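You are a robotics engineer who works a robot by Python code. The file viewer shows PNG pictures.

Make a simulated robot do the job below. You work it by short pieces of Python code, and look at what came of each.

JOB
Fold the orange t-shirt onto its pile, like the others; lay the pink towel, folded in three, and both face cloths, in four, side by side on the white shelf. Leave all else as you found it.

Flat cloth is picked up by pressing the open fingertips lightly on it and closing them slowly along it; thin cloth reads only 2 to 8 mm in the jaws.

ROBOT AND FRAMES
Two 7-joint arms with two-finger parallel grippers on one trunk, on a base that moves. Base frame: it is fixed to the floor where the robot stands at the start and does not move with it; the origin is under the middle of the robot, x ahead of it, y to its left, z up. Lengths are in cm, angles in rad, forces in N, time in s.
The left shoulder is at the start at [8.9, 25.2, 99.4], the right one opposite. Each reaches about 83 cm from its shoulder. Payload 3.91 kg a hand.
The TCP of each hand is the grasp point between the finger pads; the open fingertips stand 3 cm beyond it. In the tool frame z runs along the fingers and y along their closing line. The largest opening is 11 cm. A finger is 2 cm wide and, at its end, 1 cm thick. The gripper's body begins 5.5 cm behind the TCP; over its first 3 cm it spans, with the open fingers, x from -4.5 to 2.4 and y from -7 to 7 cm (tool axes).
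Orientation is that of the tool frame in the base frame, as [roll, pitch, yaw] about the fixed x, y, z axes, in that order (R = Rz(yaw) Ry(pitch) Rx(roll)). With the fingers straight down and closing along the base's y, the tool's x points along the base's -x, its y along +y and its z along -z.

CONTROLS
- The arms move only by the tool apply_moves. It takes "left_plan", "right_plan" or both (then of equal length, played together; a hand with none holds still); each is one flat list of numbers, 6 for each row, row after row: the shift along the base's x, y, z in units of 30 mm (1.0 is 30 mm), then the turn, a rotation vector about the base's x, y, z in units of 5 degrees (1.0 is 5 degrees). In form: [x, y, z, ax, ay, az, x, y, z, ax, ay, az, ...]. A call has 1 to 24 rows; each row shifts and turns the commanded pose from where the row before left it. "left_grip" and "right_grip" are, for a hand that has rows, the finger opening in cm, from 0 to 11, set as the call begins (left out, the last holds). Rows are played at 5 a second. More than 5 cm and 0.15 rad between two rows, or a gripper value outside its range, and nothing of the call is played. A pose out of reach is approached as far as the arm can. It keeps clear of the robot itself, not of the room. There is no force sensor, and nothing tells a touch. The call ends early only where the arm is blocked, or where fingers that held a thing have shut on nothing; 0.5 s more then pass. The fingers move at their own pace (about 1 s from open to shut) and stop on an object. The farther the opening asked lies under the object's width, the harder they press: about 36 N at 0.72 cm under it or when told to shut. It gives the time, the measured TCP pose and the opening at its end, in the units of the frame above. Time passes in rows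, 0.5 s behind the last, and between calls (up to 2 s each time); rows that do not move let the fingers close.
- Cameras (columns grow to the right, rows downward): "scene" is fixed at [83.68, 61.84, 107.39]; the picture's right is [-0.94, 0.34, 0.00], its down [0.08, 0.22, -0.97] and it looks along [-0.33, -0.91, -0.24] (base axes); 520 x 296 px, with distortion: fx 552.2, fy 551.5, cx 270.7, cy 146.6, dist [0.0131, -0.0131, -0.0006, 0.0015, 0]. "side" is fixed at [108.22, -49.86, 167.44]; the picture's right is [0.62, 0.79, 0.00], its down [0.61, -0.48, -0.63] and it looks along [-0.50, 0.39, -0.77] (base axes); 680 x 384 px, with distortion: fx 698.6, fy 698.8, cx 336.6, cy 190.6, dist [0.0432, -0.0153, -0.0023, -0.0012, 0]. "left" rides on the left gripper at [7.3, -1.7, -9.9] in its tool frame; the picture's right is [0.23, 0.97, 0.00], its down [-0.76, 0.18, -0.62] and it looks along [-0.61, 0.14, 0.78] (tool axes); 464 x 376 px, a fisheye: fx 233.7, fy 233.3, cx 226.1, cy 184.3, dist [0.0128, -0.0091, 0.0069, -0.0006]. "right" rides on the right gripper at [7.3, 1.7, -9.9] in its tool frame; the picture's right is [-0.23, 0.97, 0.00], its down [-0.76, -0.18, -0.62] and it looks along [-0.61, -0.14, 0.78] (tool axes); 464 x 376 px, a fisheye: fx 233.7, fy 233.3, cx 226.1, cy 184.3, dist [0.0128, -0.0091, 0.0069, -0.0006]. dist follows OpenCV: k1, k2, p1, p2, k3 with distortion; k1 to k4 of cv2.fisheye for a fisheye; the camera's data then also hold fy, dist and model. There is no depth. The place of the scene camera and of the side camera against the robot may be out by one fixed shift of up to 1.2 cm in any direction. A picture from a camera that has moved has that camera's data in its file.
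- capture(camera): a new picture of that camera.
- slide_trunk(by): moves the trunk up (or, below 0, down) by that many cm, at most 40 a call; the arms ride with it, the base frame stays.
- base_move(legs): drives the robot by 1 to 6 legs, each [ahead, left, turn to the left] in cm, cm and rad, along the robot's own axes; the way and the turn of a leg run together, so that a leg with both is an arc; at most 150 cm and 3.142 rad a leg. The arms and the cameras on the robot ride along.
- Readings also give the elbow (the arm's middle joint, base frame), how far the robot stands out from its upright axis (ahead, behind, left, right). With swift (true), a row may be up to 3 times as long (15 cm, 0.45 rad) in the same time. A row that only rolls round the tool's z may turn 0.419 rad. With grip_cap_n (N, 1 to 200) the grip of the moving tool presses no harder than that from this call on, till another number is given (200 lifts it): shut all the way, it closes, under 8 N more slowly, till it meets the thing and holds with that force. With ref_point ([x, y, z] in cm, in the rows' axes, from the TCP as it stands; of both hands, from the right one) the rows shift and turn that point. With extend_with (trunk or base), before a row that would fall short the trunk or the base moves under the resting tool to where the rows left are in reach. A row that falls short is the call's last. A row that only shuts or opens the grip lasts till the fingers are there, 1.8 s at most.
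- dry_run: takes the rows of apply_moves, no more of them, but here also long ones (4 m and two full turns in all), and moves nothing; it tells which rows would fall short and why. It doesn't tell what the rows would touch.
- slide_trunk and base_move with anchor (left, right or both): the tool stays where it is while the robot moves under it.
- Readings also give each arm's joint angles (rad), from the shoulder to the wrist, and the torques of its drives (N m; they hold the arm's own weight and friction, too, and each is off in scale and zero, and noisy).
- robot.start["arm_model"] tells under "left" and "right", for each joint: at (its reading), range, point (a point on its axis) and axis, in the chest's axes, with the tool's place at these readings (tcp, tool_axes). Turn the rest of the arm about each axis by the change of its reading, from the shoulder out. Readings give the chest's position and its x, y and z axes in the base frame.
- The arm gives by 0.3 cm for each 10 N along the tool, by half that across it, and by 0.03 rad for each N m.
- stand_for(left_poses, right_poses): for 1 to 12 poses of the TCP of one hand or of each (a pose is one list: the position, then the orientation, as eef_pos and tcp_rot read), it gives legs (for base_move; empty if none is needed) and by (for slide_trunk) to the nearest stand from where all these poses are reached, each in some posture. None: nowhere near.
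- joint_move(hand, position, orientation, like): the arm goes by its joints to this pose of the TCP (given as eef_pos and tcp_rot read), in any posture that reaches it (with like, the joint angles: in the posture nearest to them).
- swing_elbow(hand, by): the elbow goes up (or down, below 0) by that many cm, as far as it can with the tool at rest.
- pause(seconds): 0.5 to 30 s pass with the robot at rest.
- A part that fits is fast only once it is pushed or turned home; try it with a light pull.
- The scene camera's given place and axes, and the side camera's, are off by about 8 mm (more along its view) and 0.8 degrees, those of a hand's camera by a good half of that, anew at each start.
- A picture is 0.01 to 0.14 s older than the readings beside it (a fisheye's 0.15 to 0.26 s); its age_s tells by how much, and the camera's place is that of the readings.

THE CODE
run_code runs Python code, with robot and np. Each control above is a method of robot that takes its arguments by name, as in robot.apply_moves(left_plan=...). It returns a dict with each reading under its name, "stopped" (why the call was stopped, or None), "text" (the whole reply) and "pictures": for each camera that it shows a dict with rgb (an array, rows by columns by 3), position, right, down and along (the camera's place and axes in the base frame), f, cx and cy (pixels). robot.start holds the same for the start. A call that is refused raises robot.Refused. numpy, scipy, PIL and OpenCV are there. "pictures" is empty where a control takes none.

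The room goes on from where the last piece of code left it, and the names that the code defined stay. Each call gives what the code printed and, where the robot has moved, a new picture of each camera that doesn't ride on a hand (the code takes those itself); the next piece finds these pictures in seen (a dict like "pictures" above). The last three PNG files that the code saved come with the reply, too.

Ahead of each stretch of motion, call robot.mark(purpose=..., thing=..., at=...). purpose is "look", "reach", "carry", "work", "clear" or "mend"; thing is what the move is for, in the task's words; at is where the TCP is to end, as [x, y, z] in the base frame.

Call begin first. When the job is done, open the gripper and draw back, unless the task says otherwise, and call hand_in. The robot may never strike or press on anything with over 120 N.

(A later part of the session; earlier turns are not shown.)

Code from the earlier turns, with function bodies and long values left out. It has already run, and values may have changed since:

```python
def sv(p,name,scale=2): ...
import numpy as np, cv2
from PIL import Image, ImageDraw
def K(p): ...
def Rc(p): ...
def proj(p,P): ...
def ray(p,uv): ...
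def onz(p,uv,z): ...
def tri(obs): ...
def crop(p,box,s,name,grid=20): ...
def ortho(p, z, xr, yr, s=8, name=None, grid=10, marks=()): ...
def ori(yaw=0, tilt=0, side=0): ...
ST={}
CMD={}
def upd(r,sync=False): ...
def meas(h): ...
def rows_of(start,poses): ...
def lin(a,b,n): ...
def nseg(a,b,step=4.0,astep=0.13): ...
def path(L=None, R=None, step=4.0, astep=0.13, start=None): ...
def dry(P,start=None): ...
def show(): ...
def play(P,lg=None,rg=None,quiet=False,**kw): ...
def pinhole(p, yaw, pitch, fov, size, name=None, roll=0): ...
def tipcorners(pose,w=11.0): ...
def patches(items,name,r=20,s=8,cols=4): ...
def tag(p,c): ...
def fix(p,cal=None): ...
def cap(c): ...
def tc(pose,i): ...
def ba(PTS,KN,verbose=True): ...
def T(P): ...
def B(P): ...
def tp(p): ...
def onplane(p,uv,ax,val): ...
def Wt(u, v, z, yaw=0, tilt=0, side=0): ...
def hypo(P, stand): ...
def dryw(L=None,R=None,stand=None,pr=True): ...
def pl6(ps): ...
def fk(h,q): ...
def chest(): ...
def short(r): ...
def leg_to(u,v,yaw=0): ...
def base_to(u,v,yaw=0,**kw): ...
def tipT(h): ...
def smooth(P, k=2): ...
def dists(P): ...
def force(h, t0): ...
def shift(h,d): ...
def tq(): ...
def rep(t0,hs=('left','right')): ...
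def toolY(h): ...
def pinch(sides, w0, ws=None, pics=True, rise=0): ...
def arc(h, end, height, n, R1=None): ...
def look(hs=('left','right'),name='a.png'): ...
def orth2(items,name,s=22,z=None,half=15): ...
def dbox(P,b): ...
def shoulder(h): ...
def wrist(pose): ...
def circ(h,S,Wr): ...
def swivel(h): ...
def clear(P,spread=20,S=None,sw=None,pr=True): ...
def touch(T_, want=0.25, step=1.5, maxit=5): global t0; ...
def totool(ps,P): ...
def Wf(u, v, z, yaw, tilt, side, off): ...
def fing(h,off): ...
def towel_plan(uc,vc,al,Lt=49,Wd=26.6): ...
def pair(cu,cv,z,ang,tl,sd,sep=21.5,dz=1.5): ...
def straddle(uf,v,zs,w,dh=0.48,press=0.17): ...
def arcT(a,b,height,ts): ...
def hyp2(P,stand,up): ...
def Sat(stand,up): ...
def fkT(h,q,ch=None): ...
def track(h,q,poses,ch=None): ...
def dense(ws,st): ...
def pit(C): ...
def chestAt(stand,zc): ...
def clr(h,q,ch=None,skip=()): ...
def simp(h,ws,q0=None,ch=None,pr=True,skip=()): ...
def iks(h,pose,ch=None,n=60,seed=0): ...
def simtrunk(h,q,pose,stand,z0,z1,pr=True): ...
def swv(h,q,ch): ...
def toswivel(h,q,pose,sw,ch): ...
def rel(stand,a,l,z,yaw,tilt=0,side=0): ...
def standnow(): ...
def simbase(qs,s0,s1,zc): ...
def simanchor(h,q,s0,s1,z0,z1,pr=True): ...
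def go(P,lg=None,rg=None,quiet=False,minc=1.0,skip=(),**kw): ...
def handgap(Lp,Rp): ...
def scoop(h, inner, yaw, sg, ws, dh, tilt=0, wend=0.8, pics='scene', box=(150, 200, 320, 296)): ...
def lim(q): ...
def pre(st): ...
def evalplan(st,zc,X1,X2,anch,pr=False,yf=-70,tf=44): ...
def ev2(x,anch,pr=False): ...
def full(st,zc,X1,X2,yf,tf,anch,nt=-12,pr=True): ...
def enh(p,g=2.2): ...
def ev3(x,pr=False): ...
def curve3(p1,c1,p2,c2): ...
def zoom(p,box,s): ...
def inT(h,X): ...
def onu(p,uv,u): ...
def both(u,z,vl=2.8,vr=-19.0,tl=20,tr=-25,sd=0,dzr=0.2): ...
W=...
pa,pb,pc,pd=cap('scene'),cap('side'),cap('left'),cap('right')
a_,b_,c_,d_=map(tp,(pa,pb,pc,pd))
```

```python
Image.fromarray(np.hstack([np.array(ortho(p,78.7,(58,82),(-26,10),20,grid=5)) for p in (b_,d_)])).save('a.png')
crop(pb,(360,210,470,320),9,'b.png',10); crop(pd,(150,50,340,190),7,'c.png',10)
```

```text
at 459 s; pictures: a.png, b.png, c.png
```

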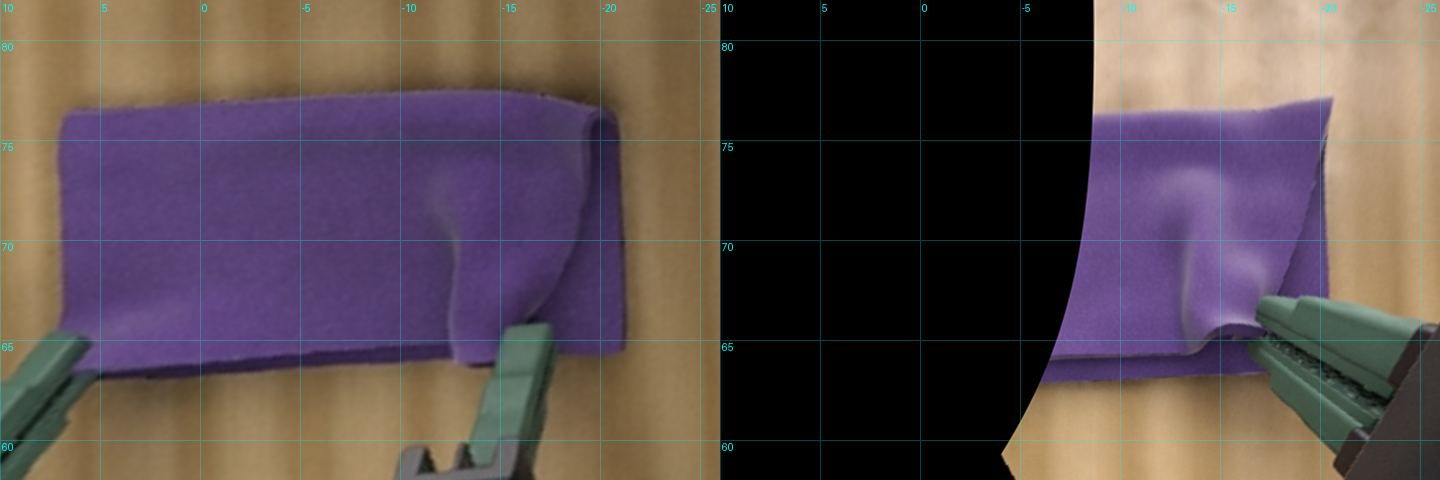

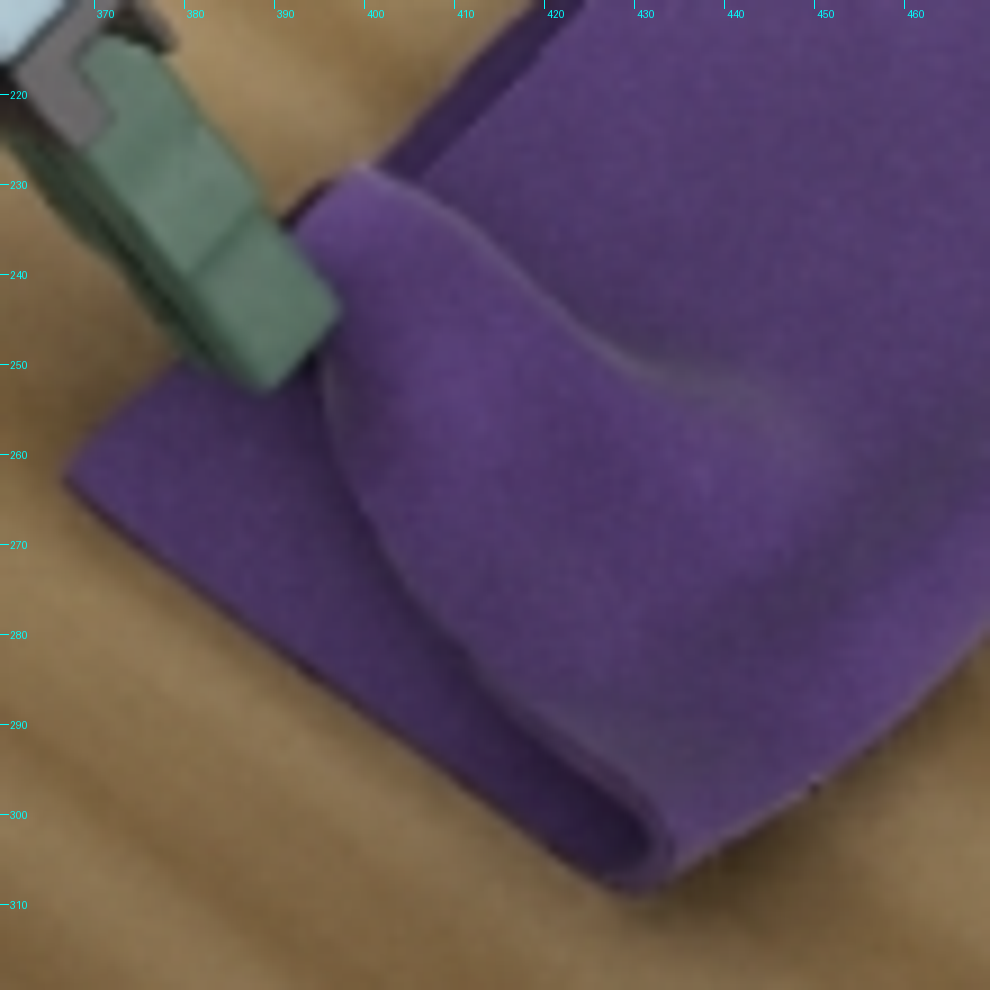

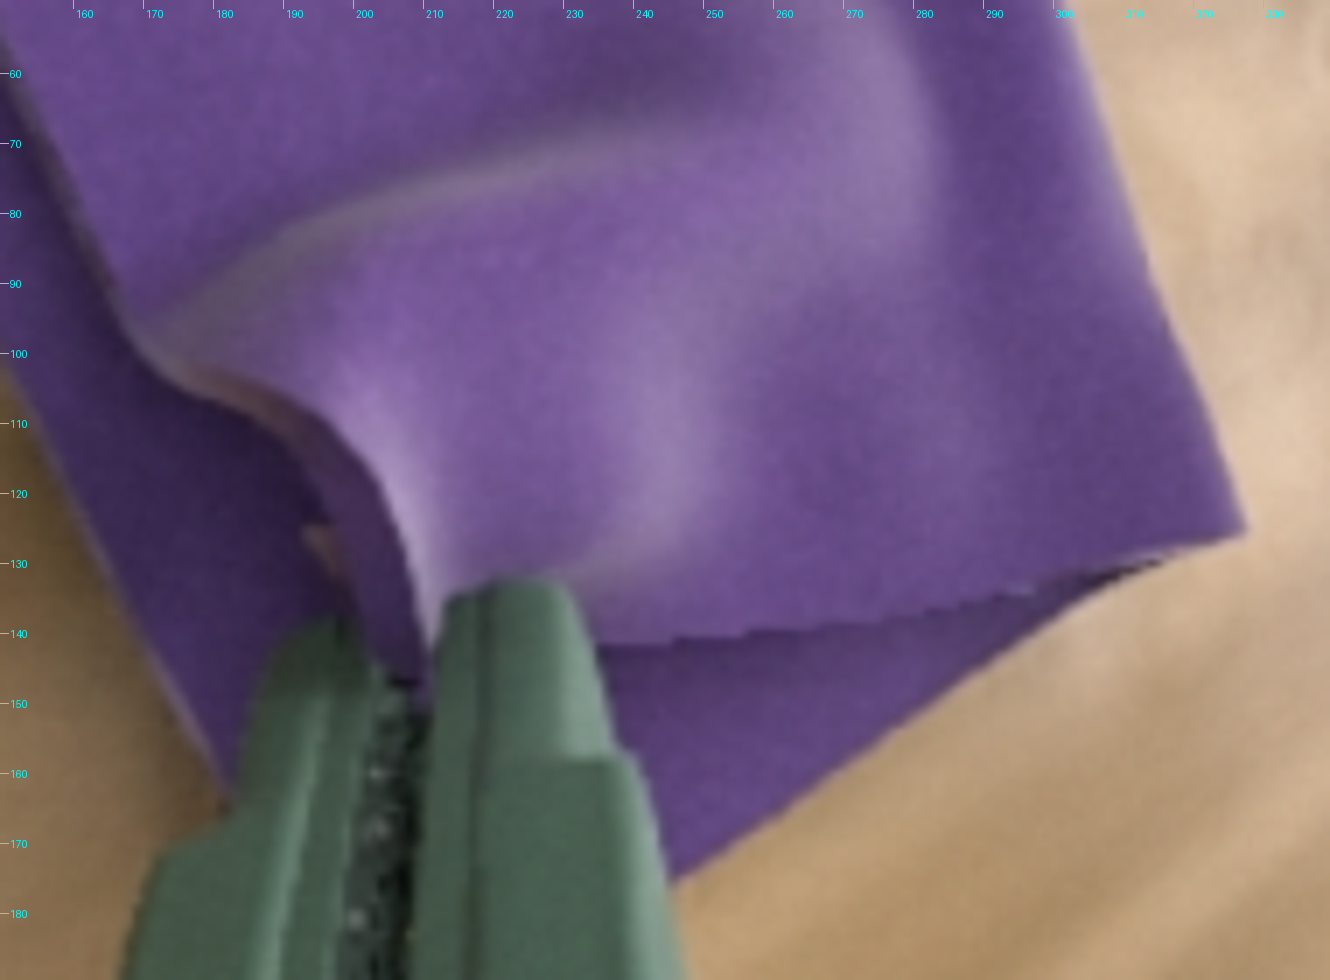

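```python
PL,PR=Wt(65.2,5.0,80.4,-90,12,38),Wt(64.4,-18.9,80.7,-90,-24,28)
go(path(L=[PL],R=[PR],step=0.6,astep=0.06),quiet=True); print(ST['left_gripper_width'],ST['right_gripper_width'])
pb,pd=cap('side'),cap('right')
crop(pb,(350,140,550,320),6,'b.png',10); crop(pd,(150,50,340,190),7,'c.png',10)
```

```text
0.29 0.29
at 461 s; pictures: scene, side, b.png, c.png
```

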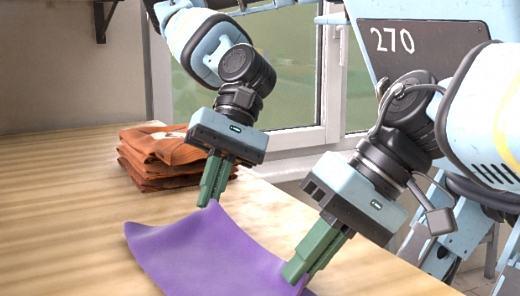

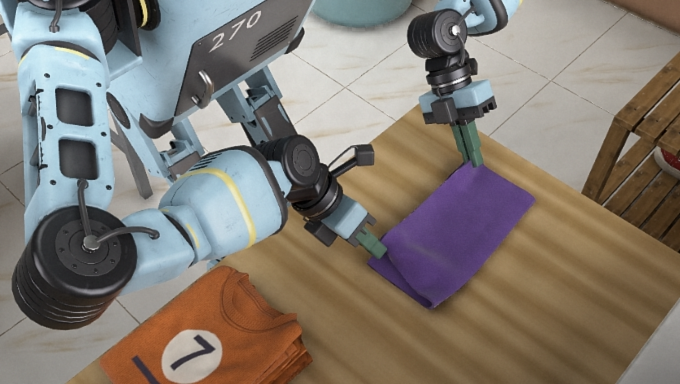

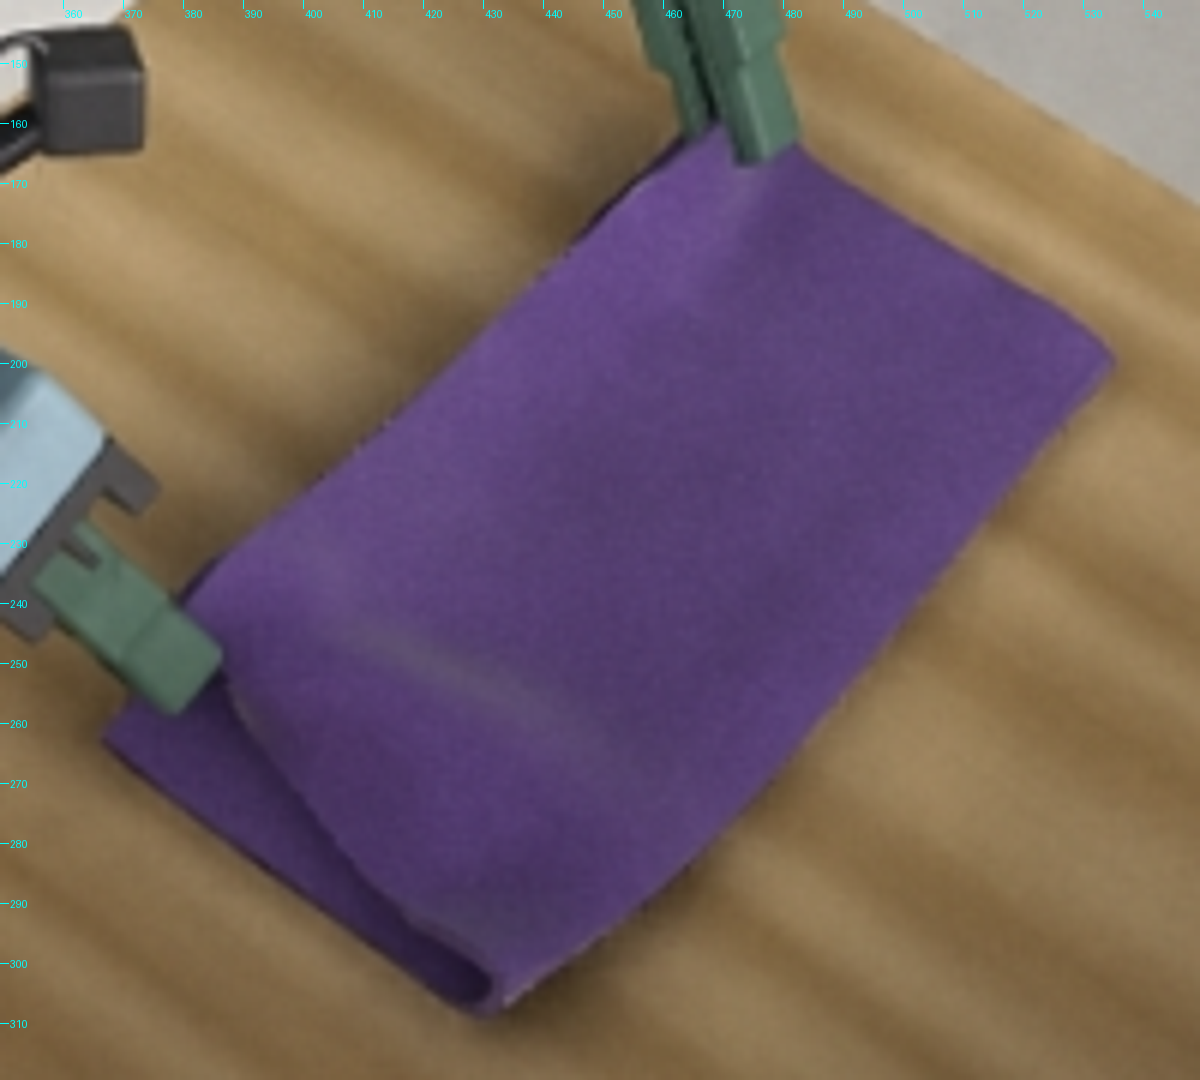

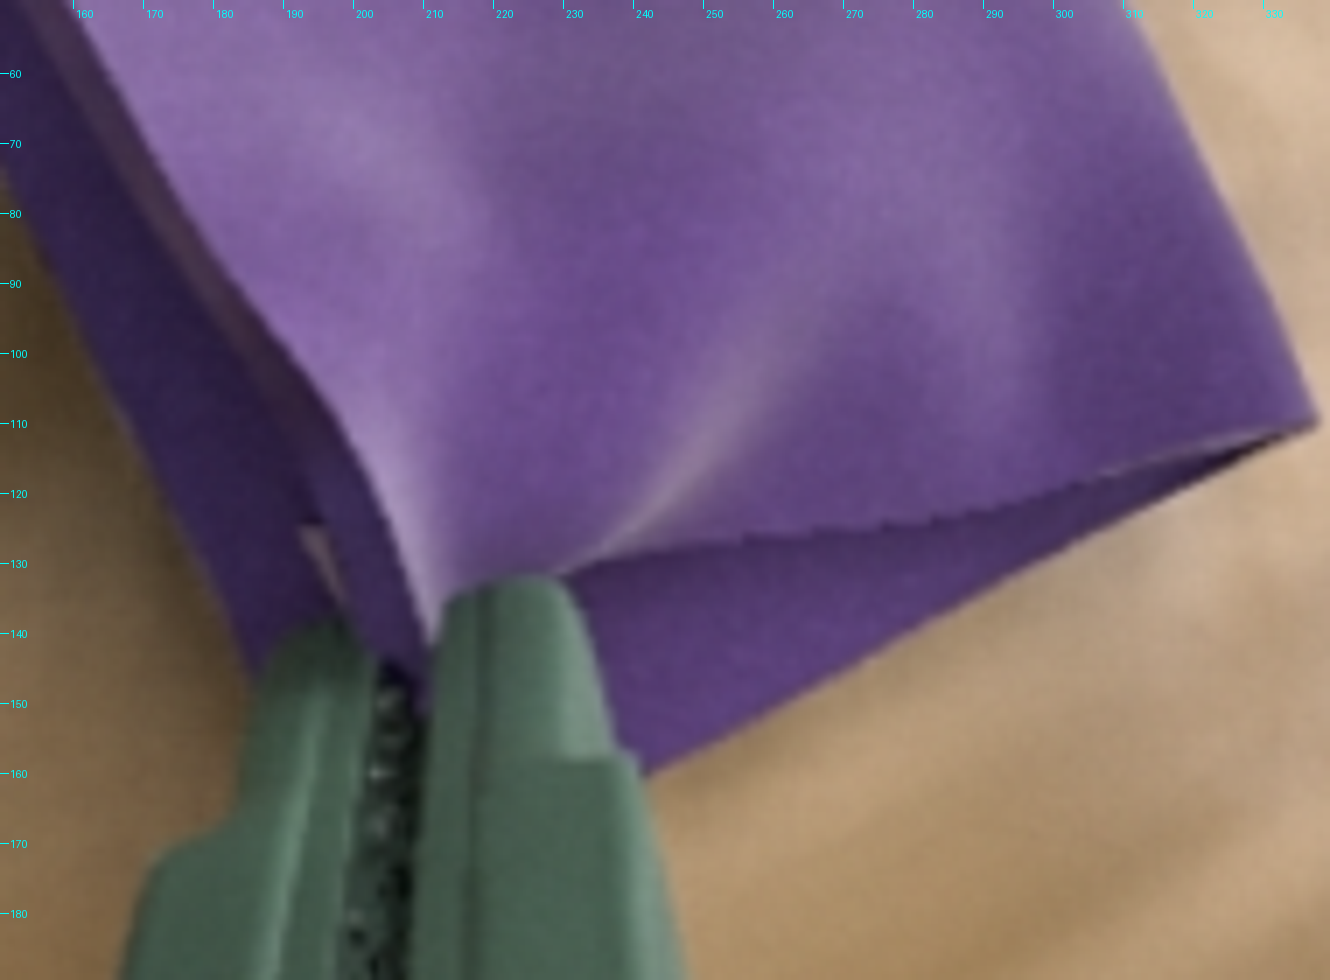

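```python
robot.mark(purpose='clear',thing='purple face cloth',at=Wt(60,-20.5,84,-90,-24,28)[0].tolist())
PL=shift('left',(toolY('left')*0.5).tolist()); print(T(toolY('left')))
play({'left':[PL,PL],'right':[CMD['right']]*2},lg=2.6,rg=3.6,quiet=True)
pb,pd,pc=cap('side'),cap('right'),cap('left')
crop(pb,(350,140,550,320),5,'b.png',10); crop(pd,(130,50,340,190),6,'c.png',10); crop(pc,(150,80,340,200),6,'a.png',10)
```

```text
[0.78801075 0.12800322 0.60220779]
at 461 s; pictures: scene, side, b.png, c.png, a.png
```

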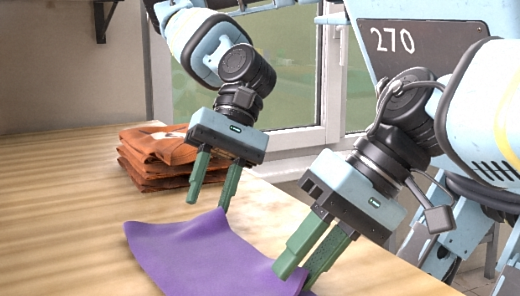

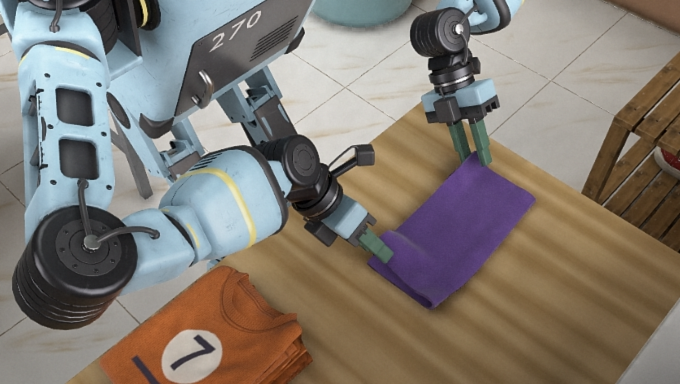

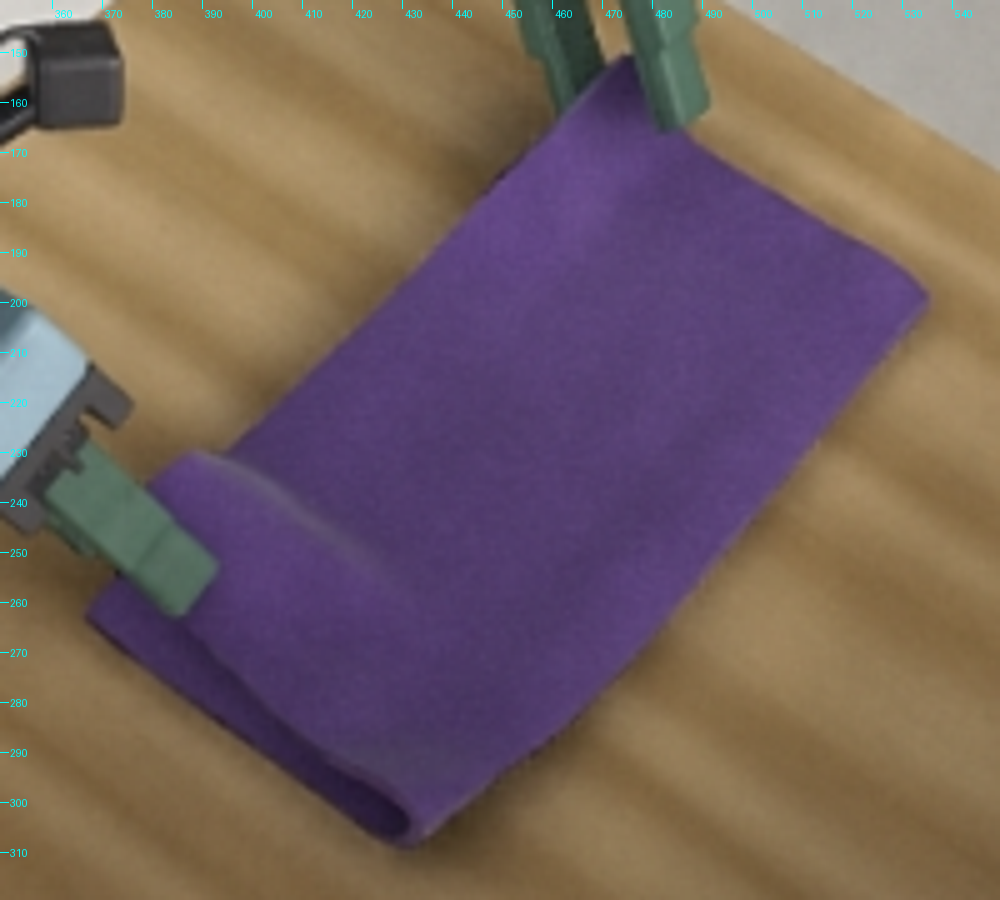

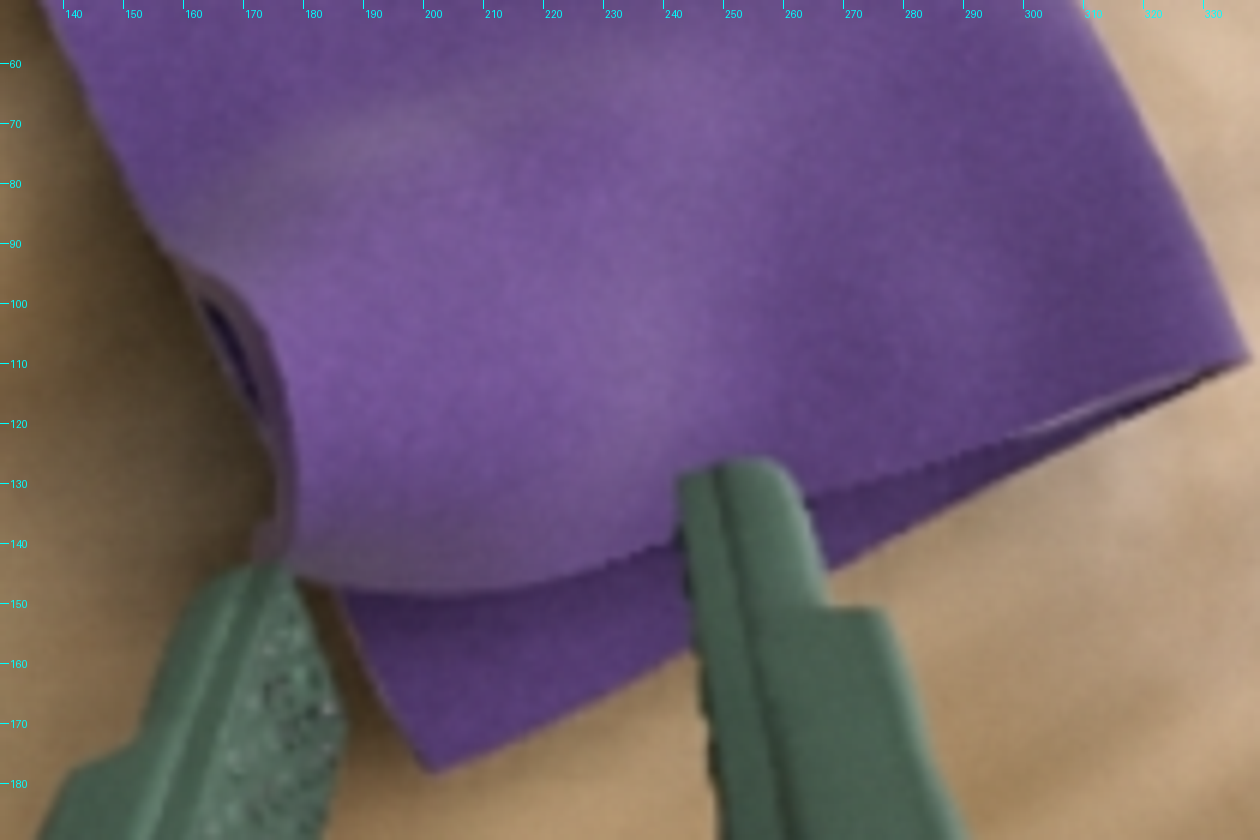

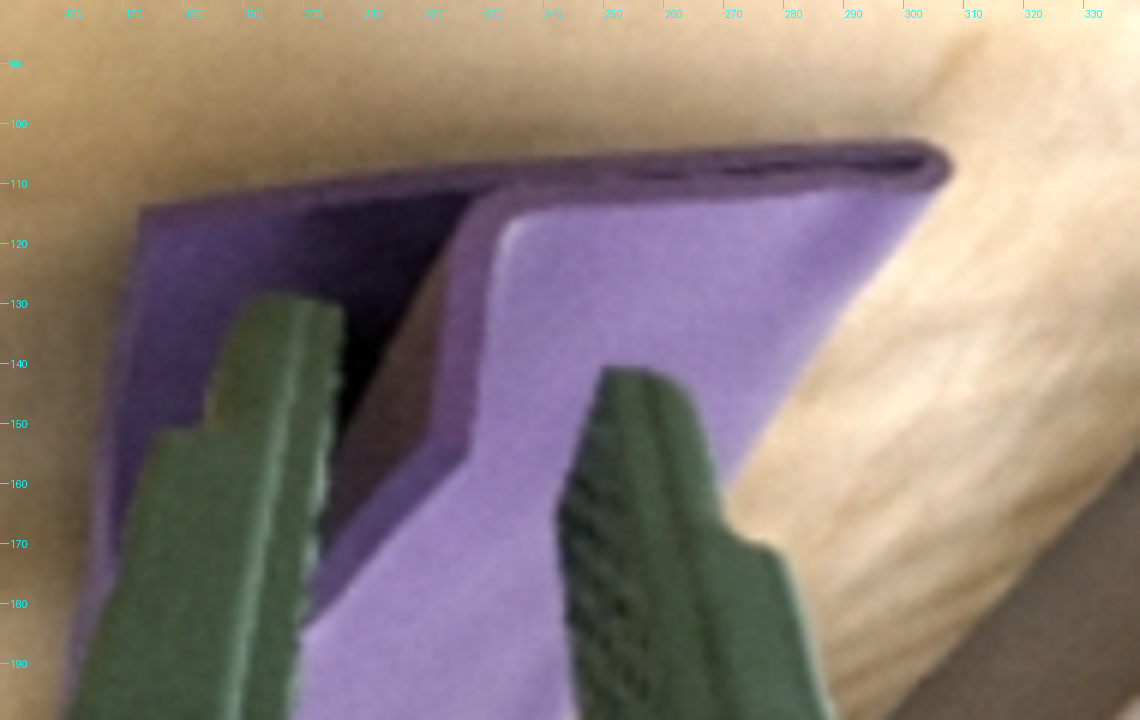

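```python
Lw=[Wt(62.8,5.2,80.2,-90,12,16),Wt(59.3,5.2,79.9,-90,12,5)]
Rw=[Wt(63.6,-21,80.8,-90,-24,24),Wt(62.8,-23,81.5,-90,-22,18)]
go(path(L=Lw,R=Rw,step=1.0,astep=0.1),quiet=True)
pa,pb,pd,pc=cap('scene'),cap('side'),cap('right'),cap('left')
crop(pb,(340,140,550,320),5,'b.png',10); crop(pd,(130,20,340,170),6,'c.png',10); crop(pa,(110,170,350,296),6,'a.png',10)
```

```text
at 463 s; pictures: scene, side, b.png, c.png, a.png
```

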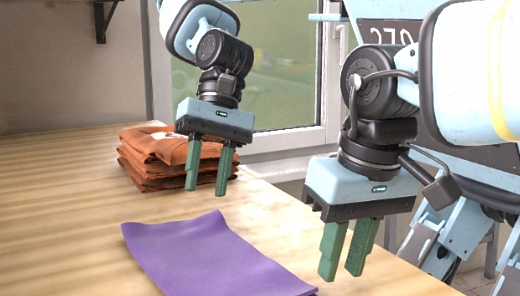

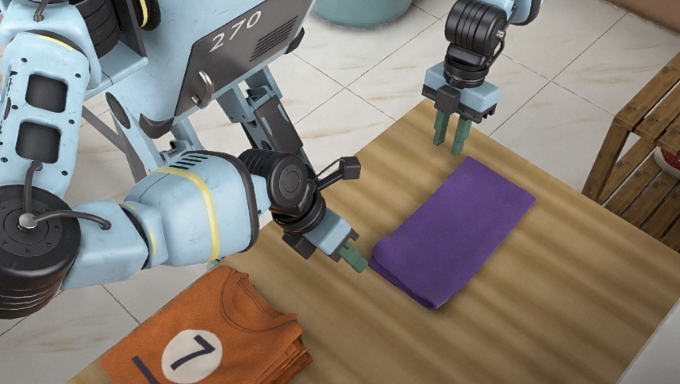

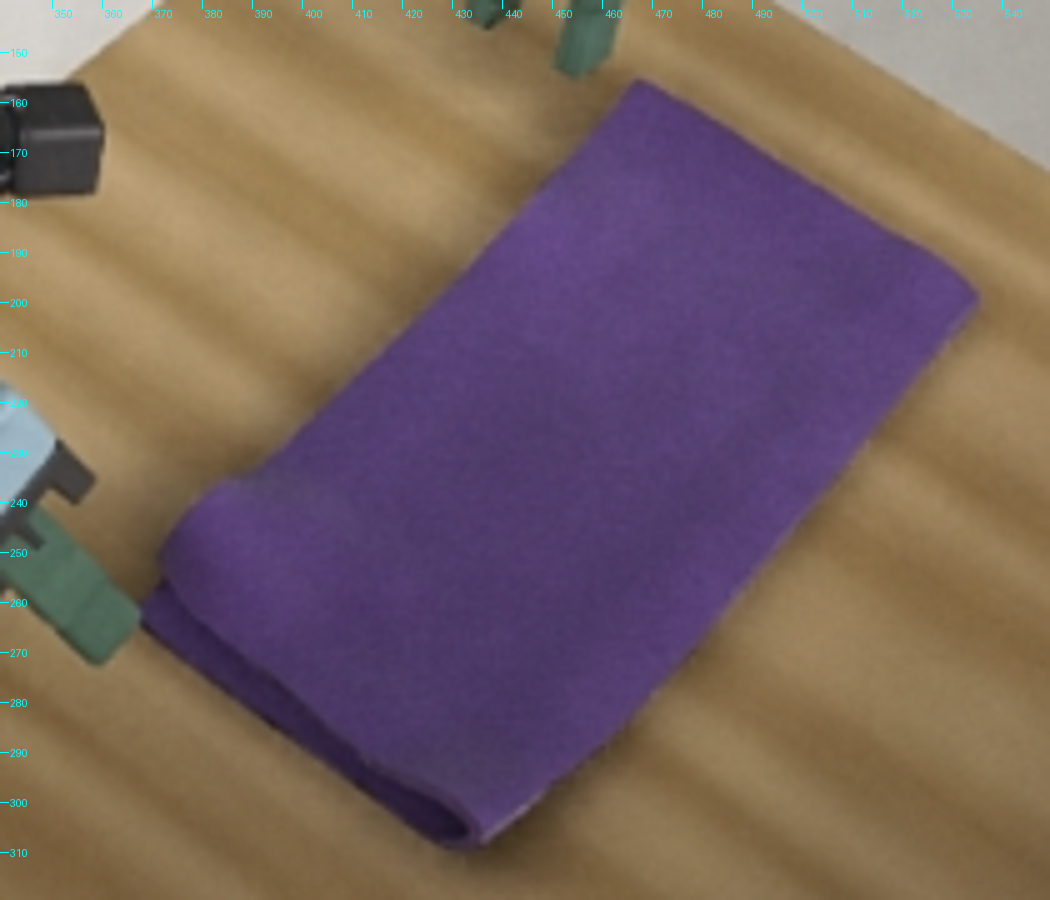

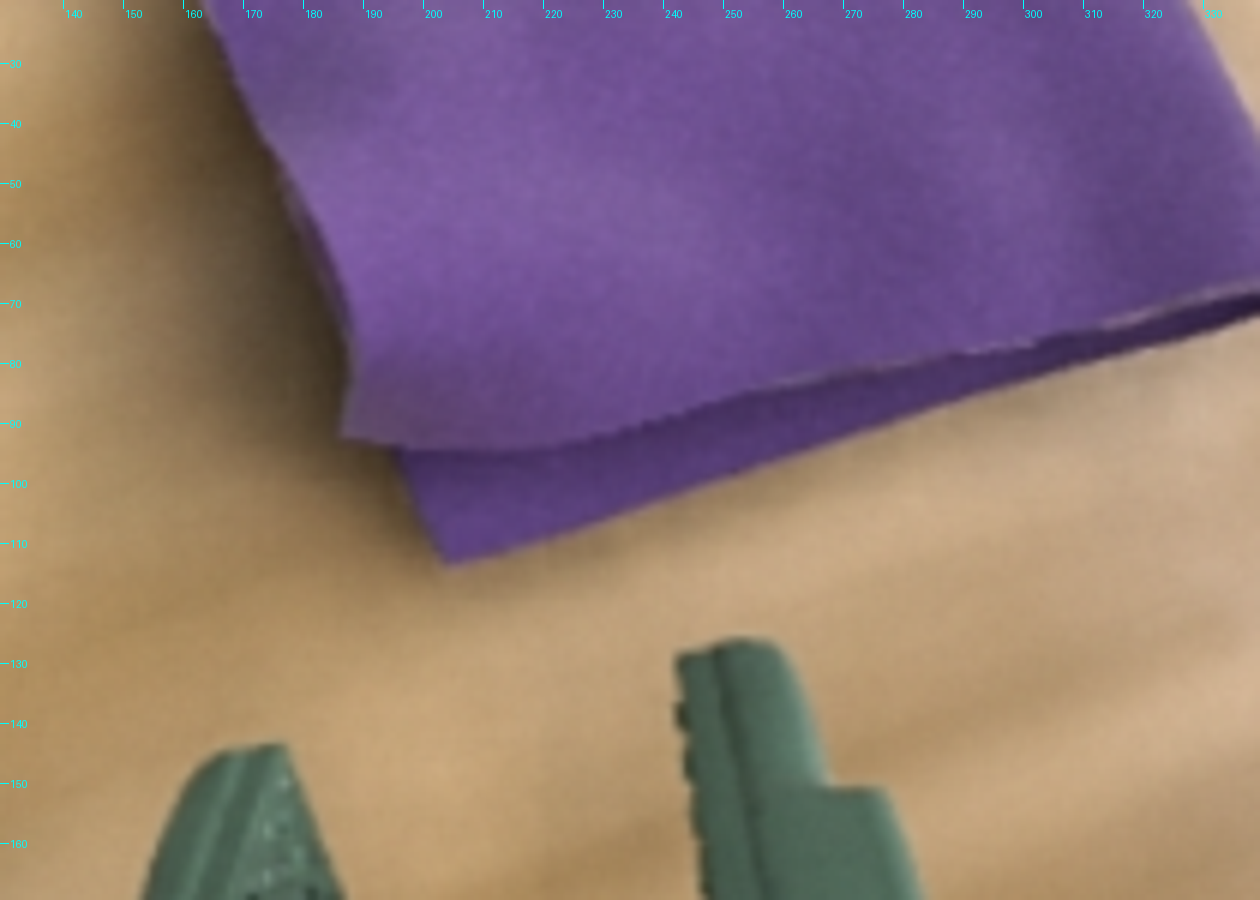

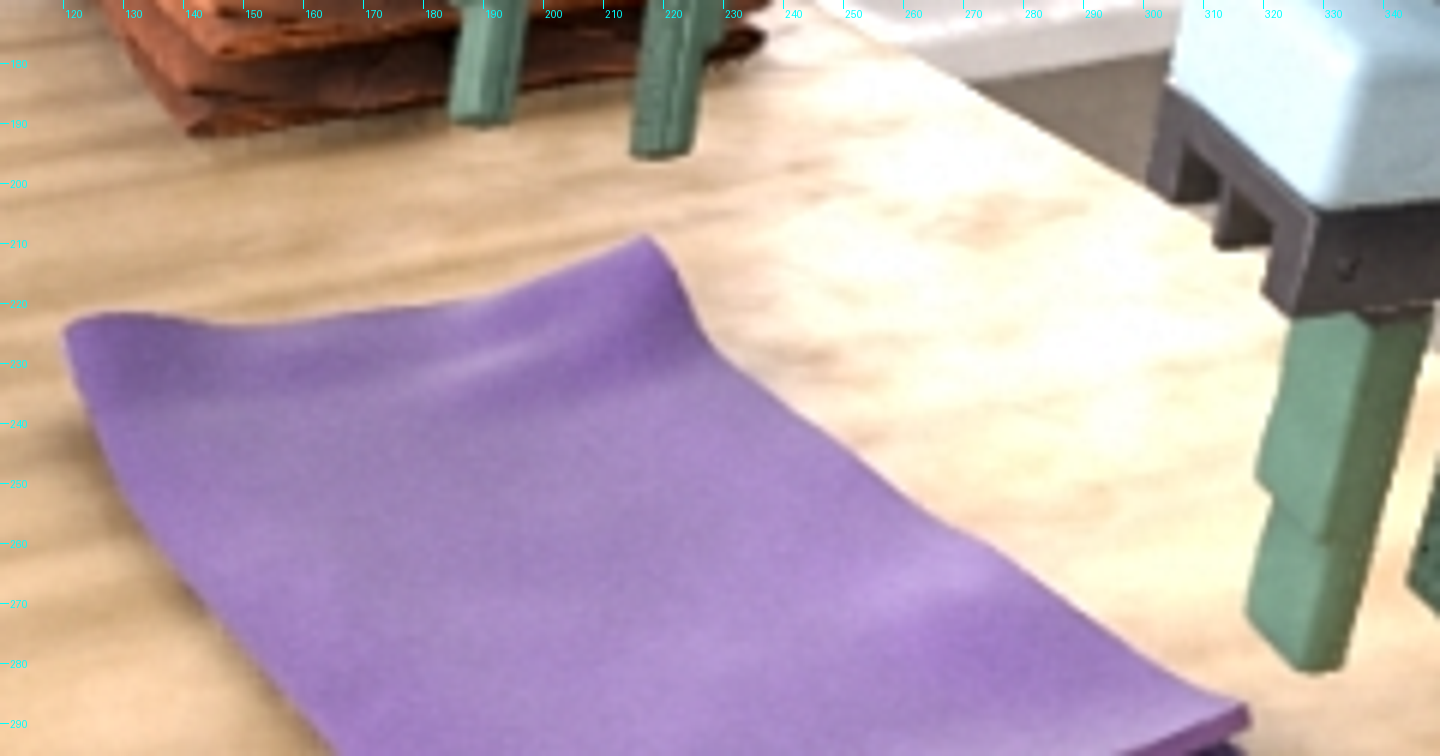

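```python
a_,b_,c_,d_=map(tp,(pa,pb,pc,pd))
Image.fromarray(np.hstack([np.array(ortho(p,78.7,(58,82),(-26,10),20,grid=5)) for p in (b_,c_)])).save('a.png')
ortho(d_,78.5,(58,82),(-26,-4),24,'b.png',grid=5)
print(tri([(a_,(217,208.5)),(b_,(378,244))]))
Image.fromarray(pc['rgb']).resize((928,752),Image.BICUBIC).save('c.png')
```

```text
(array([ 64.05, -18.16,  80.22]), array([0.07, 0.07]))
at 463 s; pictures: a.png, b.png, c.png
```

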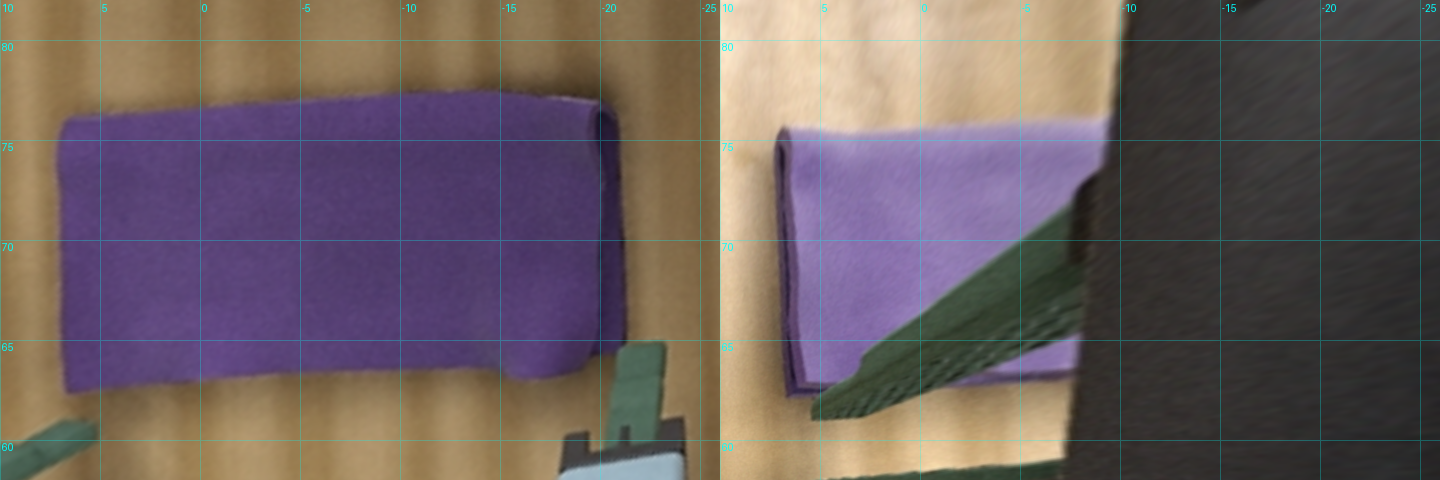

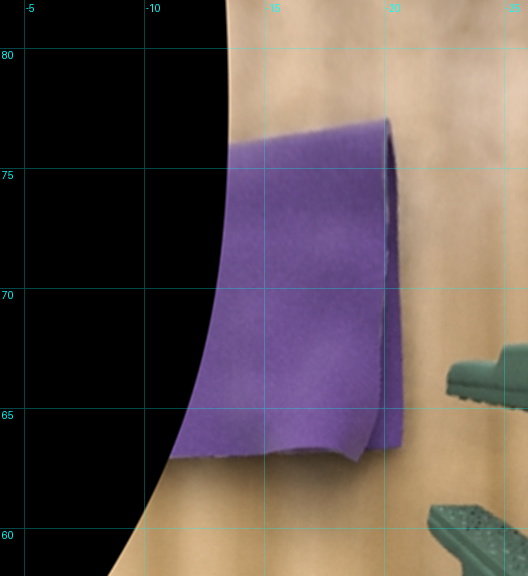

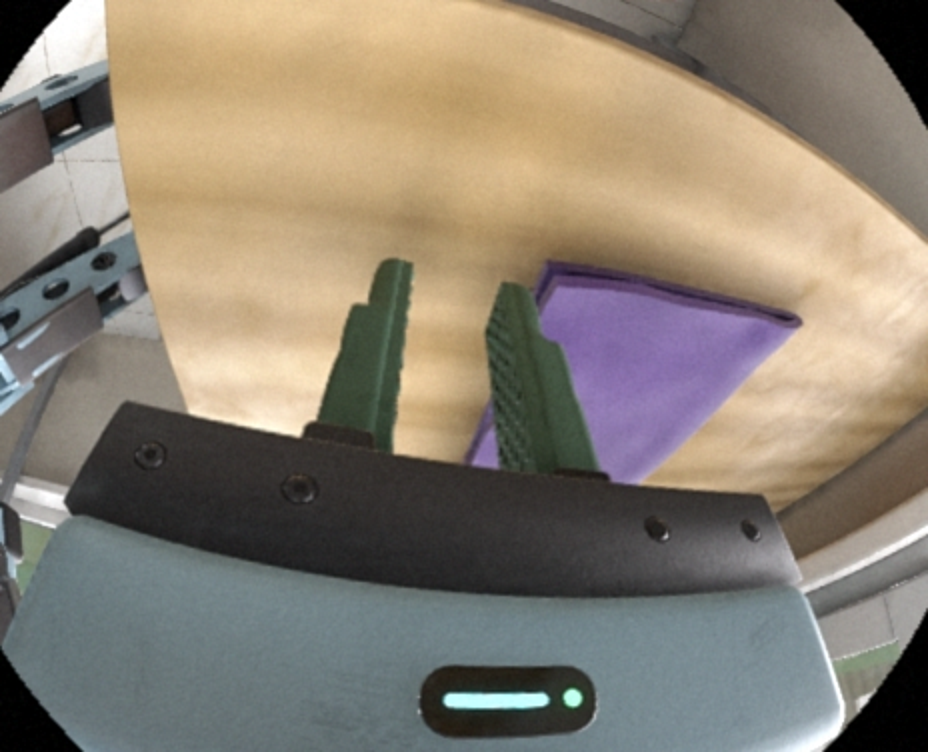

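```python
yw=2.3; inner=np.array([69.25,2.6,78.75]); w0=4.8; dh=0.6
al=np.degrees(np.arcsin(dh/(w0+1))); G=Wf(*inner,yw,0,-al,-(w0/2+0.5))
up_=lambda P,d:(P[0]+np.array([0,0,d]),P[1])
PRs=Wf(64.1,-17.7,78.8,-90,-10,4,2.3)
Lw=[Wt(61,5.5,83,-68,9,2),Wt(65,5.6,84,-35,5,-2),Wt(68.3,5.6,83,-8,1,-5),up_(G,1.6)]
Rw=[Wt(62.3,-20.5,83.3,-90,-17,11),up_(PRs,3.0),up_(PRs,0.9),PRs]
simp('left',Lw); simp('right',Rw); print(min(handgap(a,b) for a,b in zip(Lw,Rw)))
robot.mark(purpose='reach',thing='purple face cloth',at=G[0].tolist())
P=path(L=Lw,R=Rw,step=1.5,astep=0.13); P=smooth(P,1)
go(P,lg=w0,quiet=True)
pa,pb,pd,pc=cap('scene'),cap('side'),cap('right'),cap('left')
Image.fromarray(np.hstack([pc['rgb'],pd['rgb']])).resize((1578,639),Image.BICUBIC).save('c.png'); crop(pb,(340,140,550,320),5,'b.png',10)
print(tipT('right'),tipT('left'))
```

```text
[61.  6. 83.] [ 1.76  0.91 -1.63  2.31  1.2  -1.34  0.24] elb [ 51.  38. 108.] (10.0, 'hand', 'table') err 0.0 lim j4 0.20
   [65.  6. 84.] [ 1.78  0.84 -1.56  2.15  1.3  -1.43  0.71] elb [ 53.  36. 108.] (13.3, 'hand', 'table') err 0.0 lim j4 0.37
   [68.  6. 83.] [ 1.74  0.79 -1.52  1.98  1.36 -1.43  1.05] elb [ 54.  35. 107.] (13.2, 'hand', 'table') err 0.0 lim j4 0.54
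   [69.  5. 80.] [ 1.69  0.77 -1.53  1.91  1.31 -1.38  1.19] elb [ 54.  35. 106.] (10.2, 'hand', 'table') err 0.0 lim j4 0.60
   [ 62. -20.  83.] [ 2.15  0.66 -2.09  2.29 -2.07  0.91  0.25] elb [ 57. -55. 116.] (4.9, 'elbow', 'towel') err 0.0 lim j4 0.22
   [ 62. -18.  82.] [ 2.15  0.46 -2.07  2.14 -1.84  0.97  0.17] elb [ 60. -49. 117.] (9.6, 'hand', 'pile') err 0.0 lim j4 0.38
   [ 62. -18.  80.] [ 2.1   0.45 -2.1   2.11 -1.89  0.95  0.18] elb [ 61. -49. 115.] (9.0, 'hand', 'table') err 0.0 lim j4 0.40
   [ 62. -18.  79.] [ 2.08  0.44 -2.11  2.1  -1.91  0.94  0.19] elb [ 61. -49. 115.] (8.1, 'hand', 'table') err 0.0 lim j4 0.41
8.854362646007706
[ 61.83085416 -17.60026205  78.64517688] [69.14734648  5.47122072 80.09608873]
at 467 s; pictures: scene, side, c.png, b.png
```

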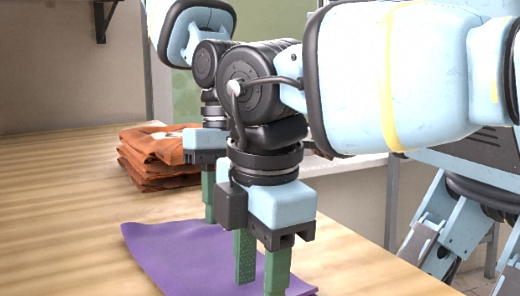

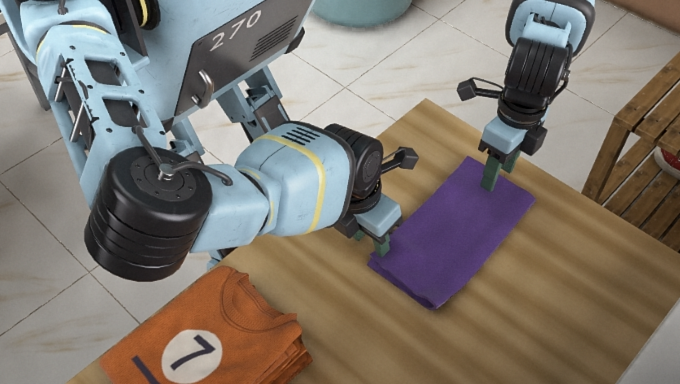

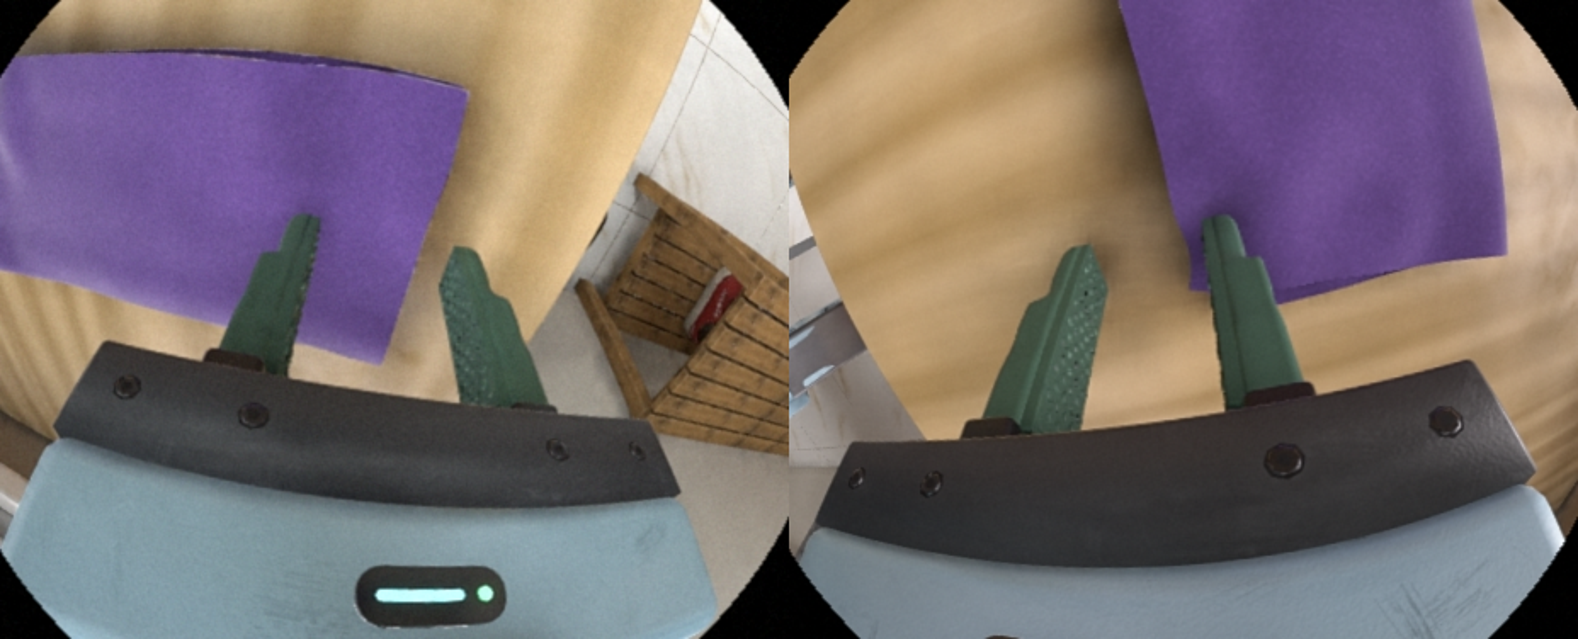

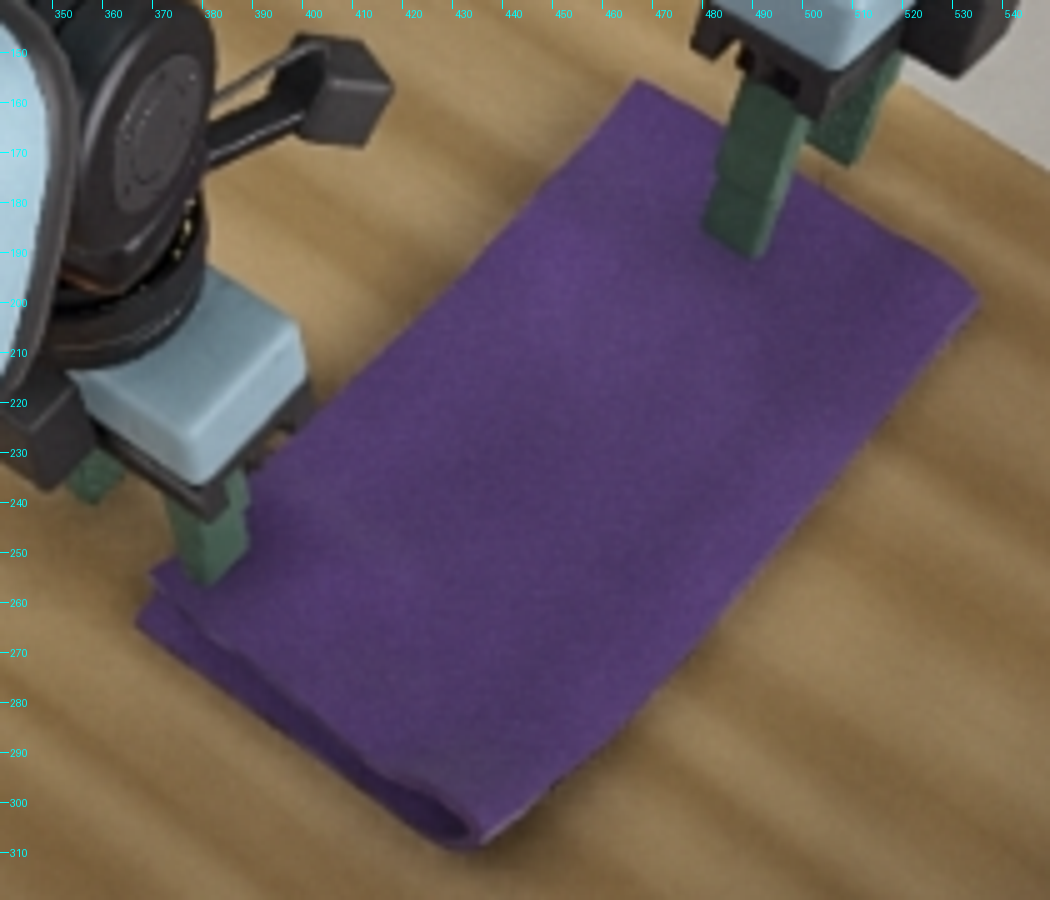

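```python
robot.mark(purpose='work',thing='purple face cloth',at=G[0].tolist())
t0=tq()
play(path(L=[G],step=0.6),quiet=True); rep(t0,['left'])
dz=meas('left')[0][2]-CMD['left'][0][2]; print(dz)
pc=cap('left'); crop(pc,(140,80,330,230),6,'c.png',10)
```

```text
left tip [69.11  5.49 78.71] dz 0.26 F [-0.4  0.4  4.8] w 4.77;
0.2560954961677311
at 467 s; pictures: scene, side, c.png
```

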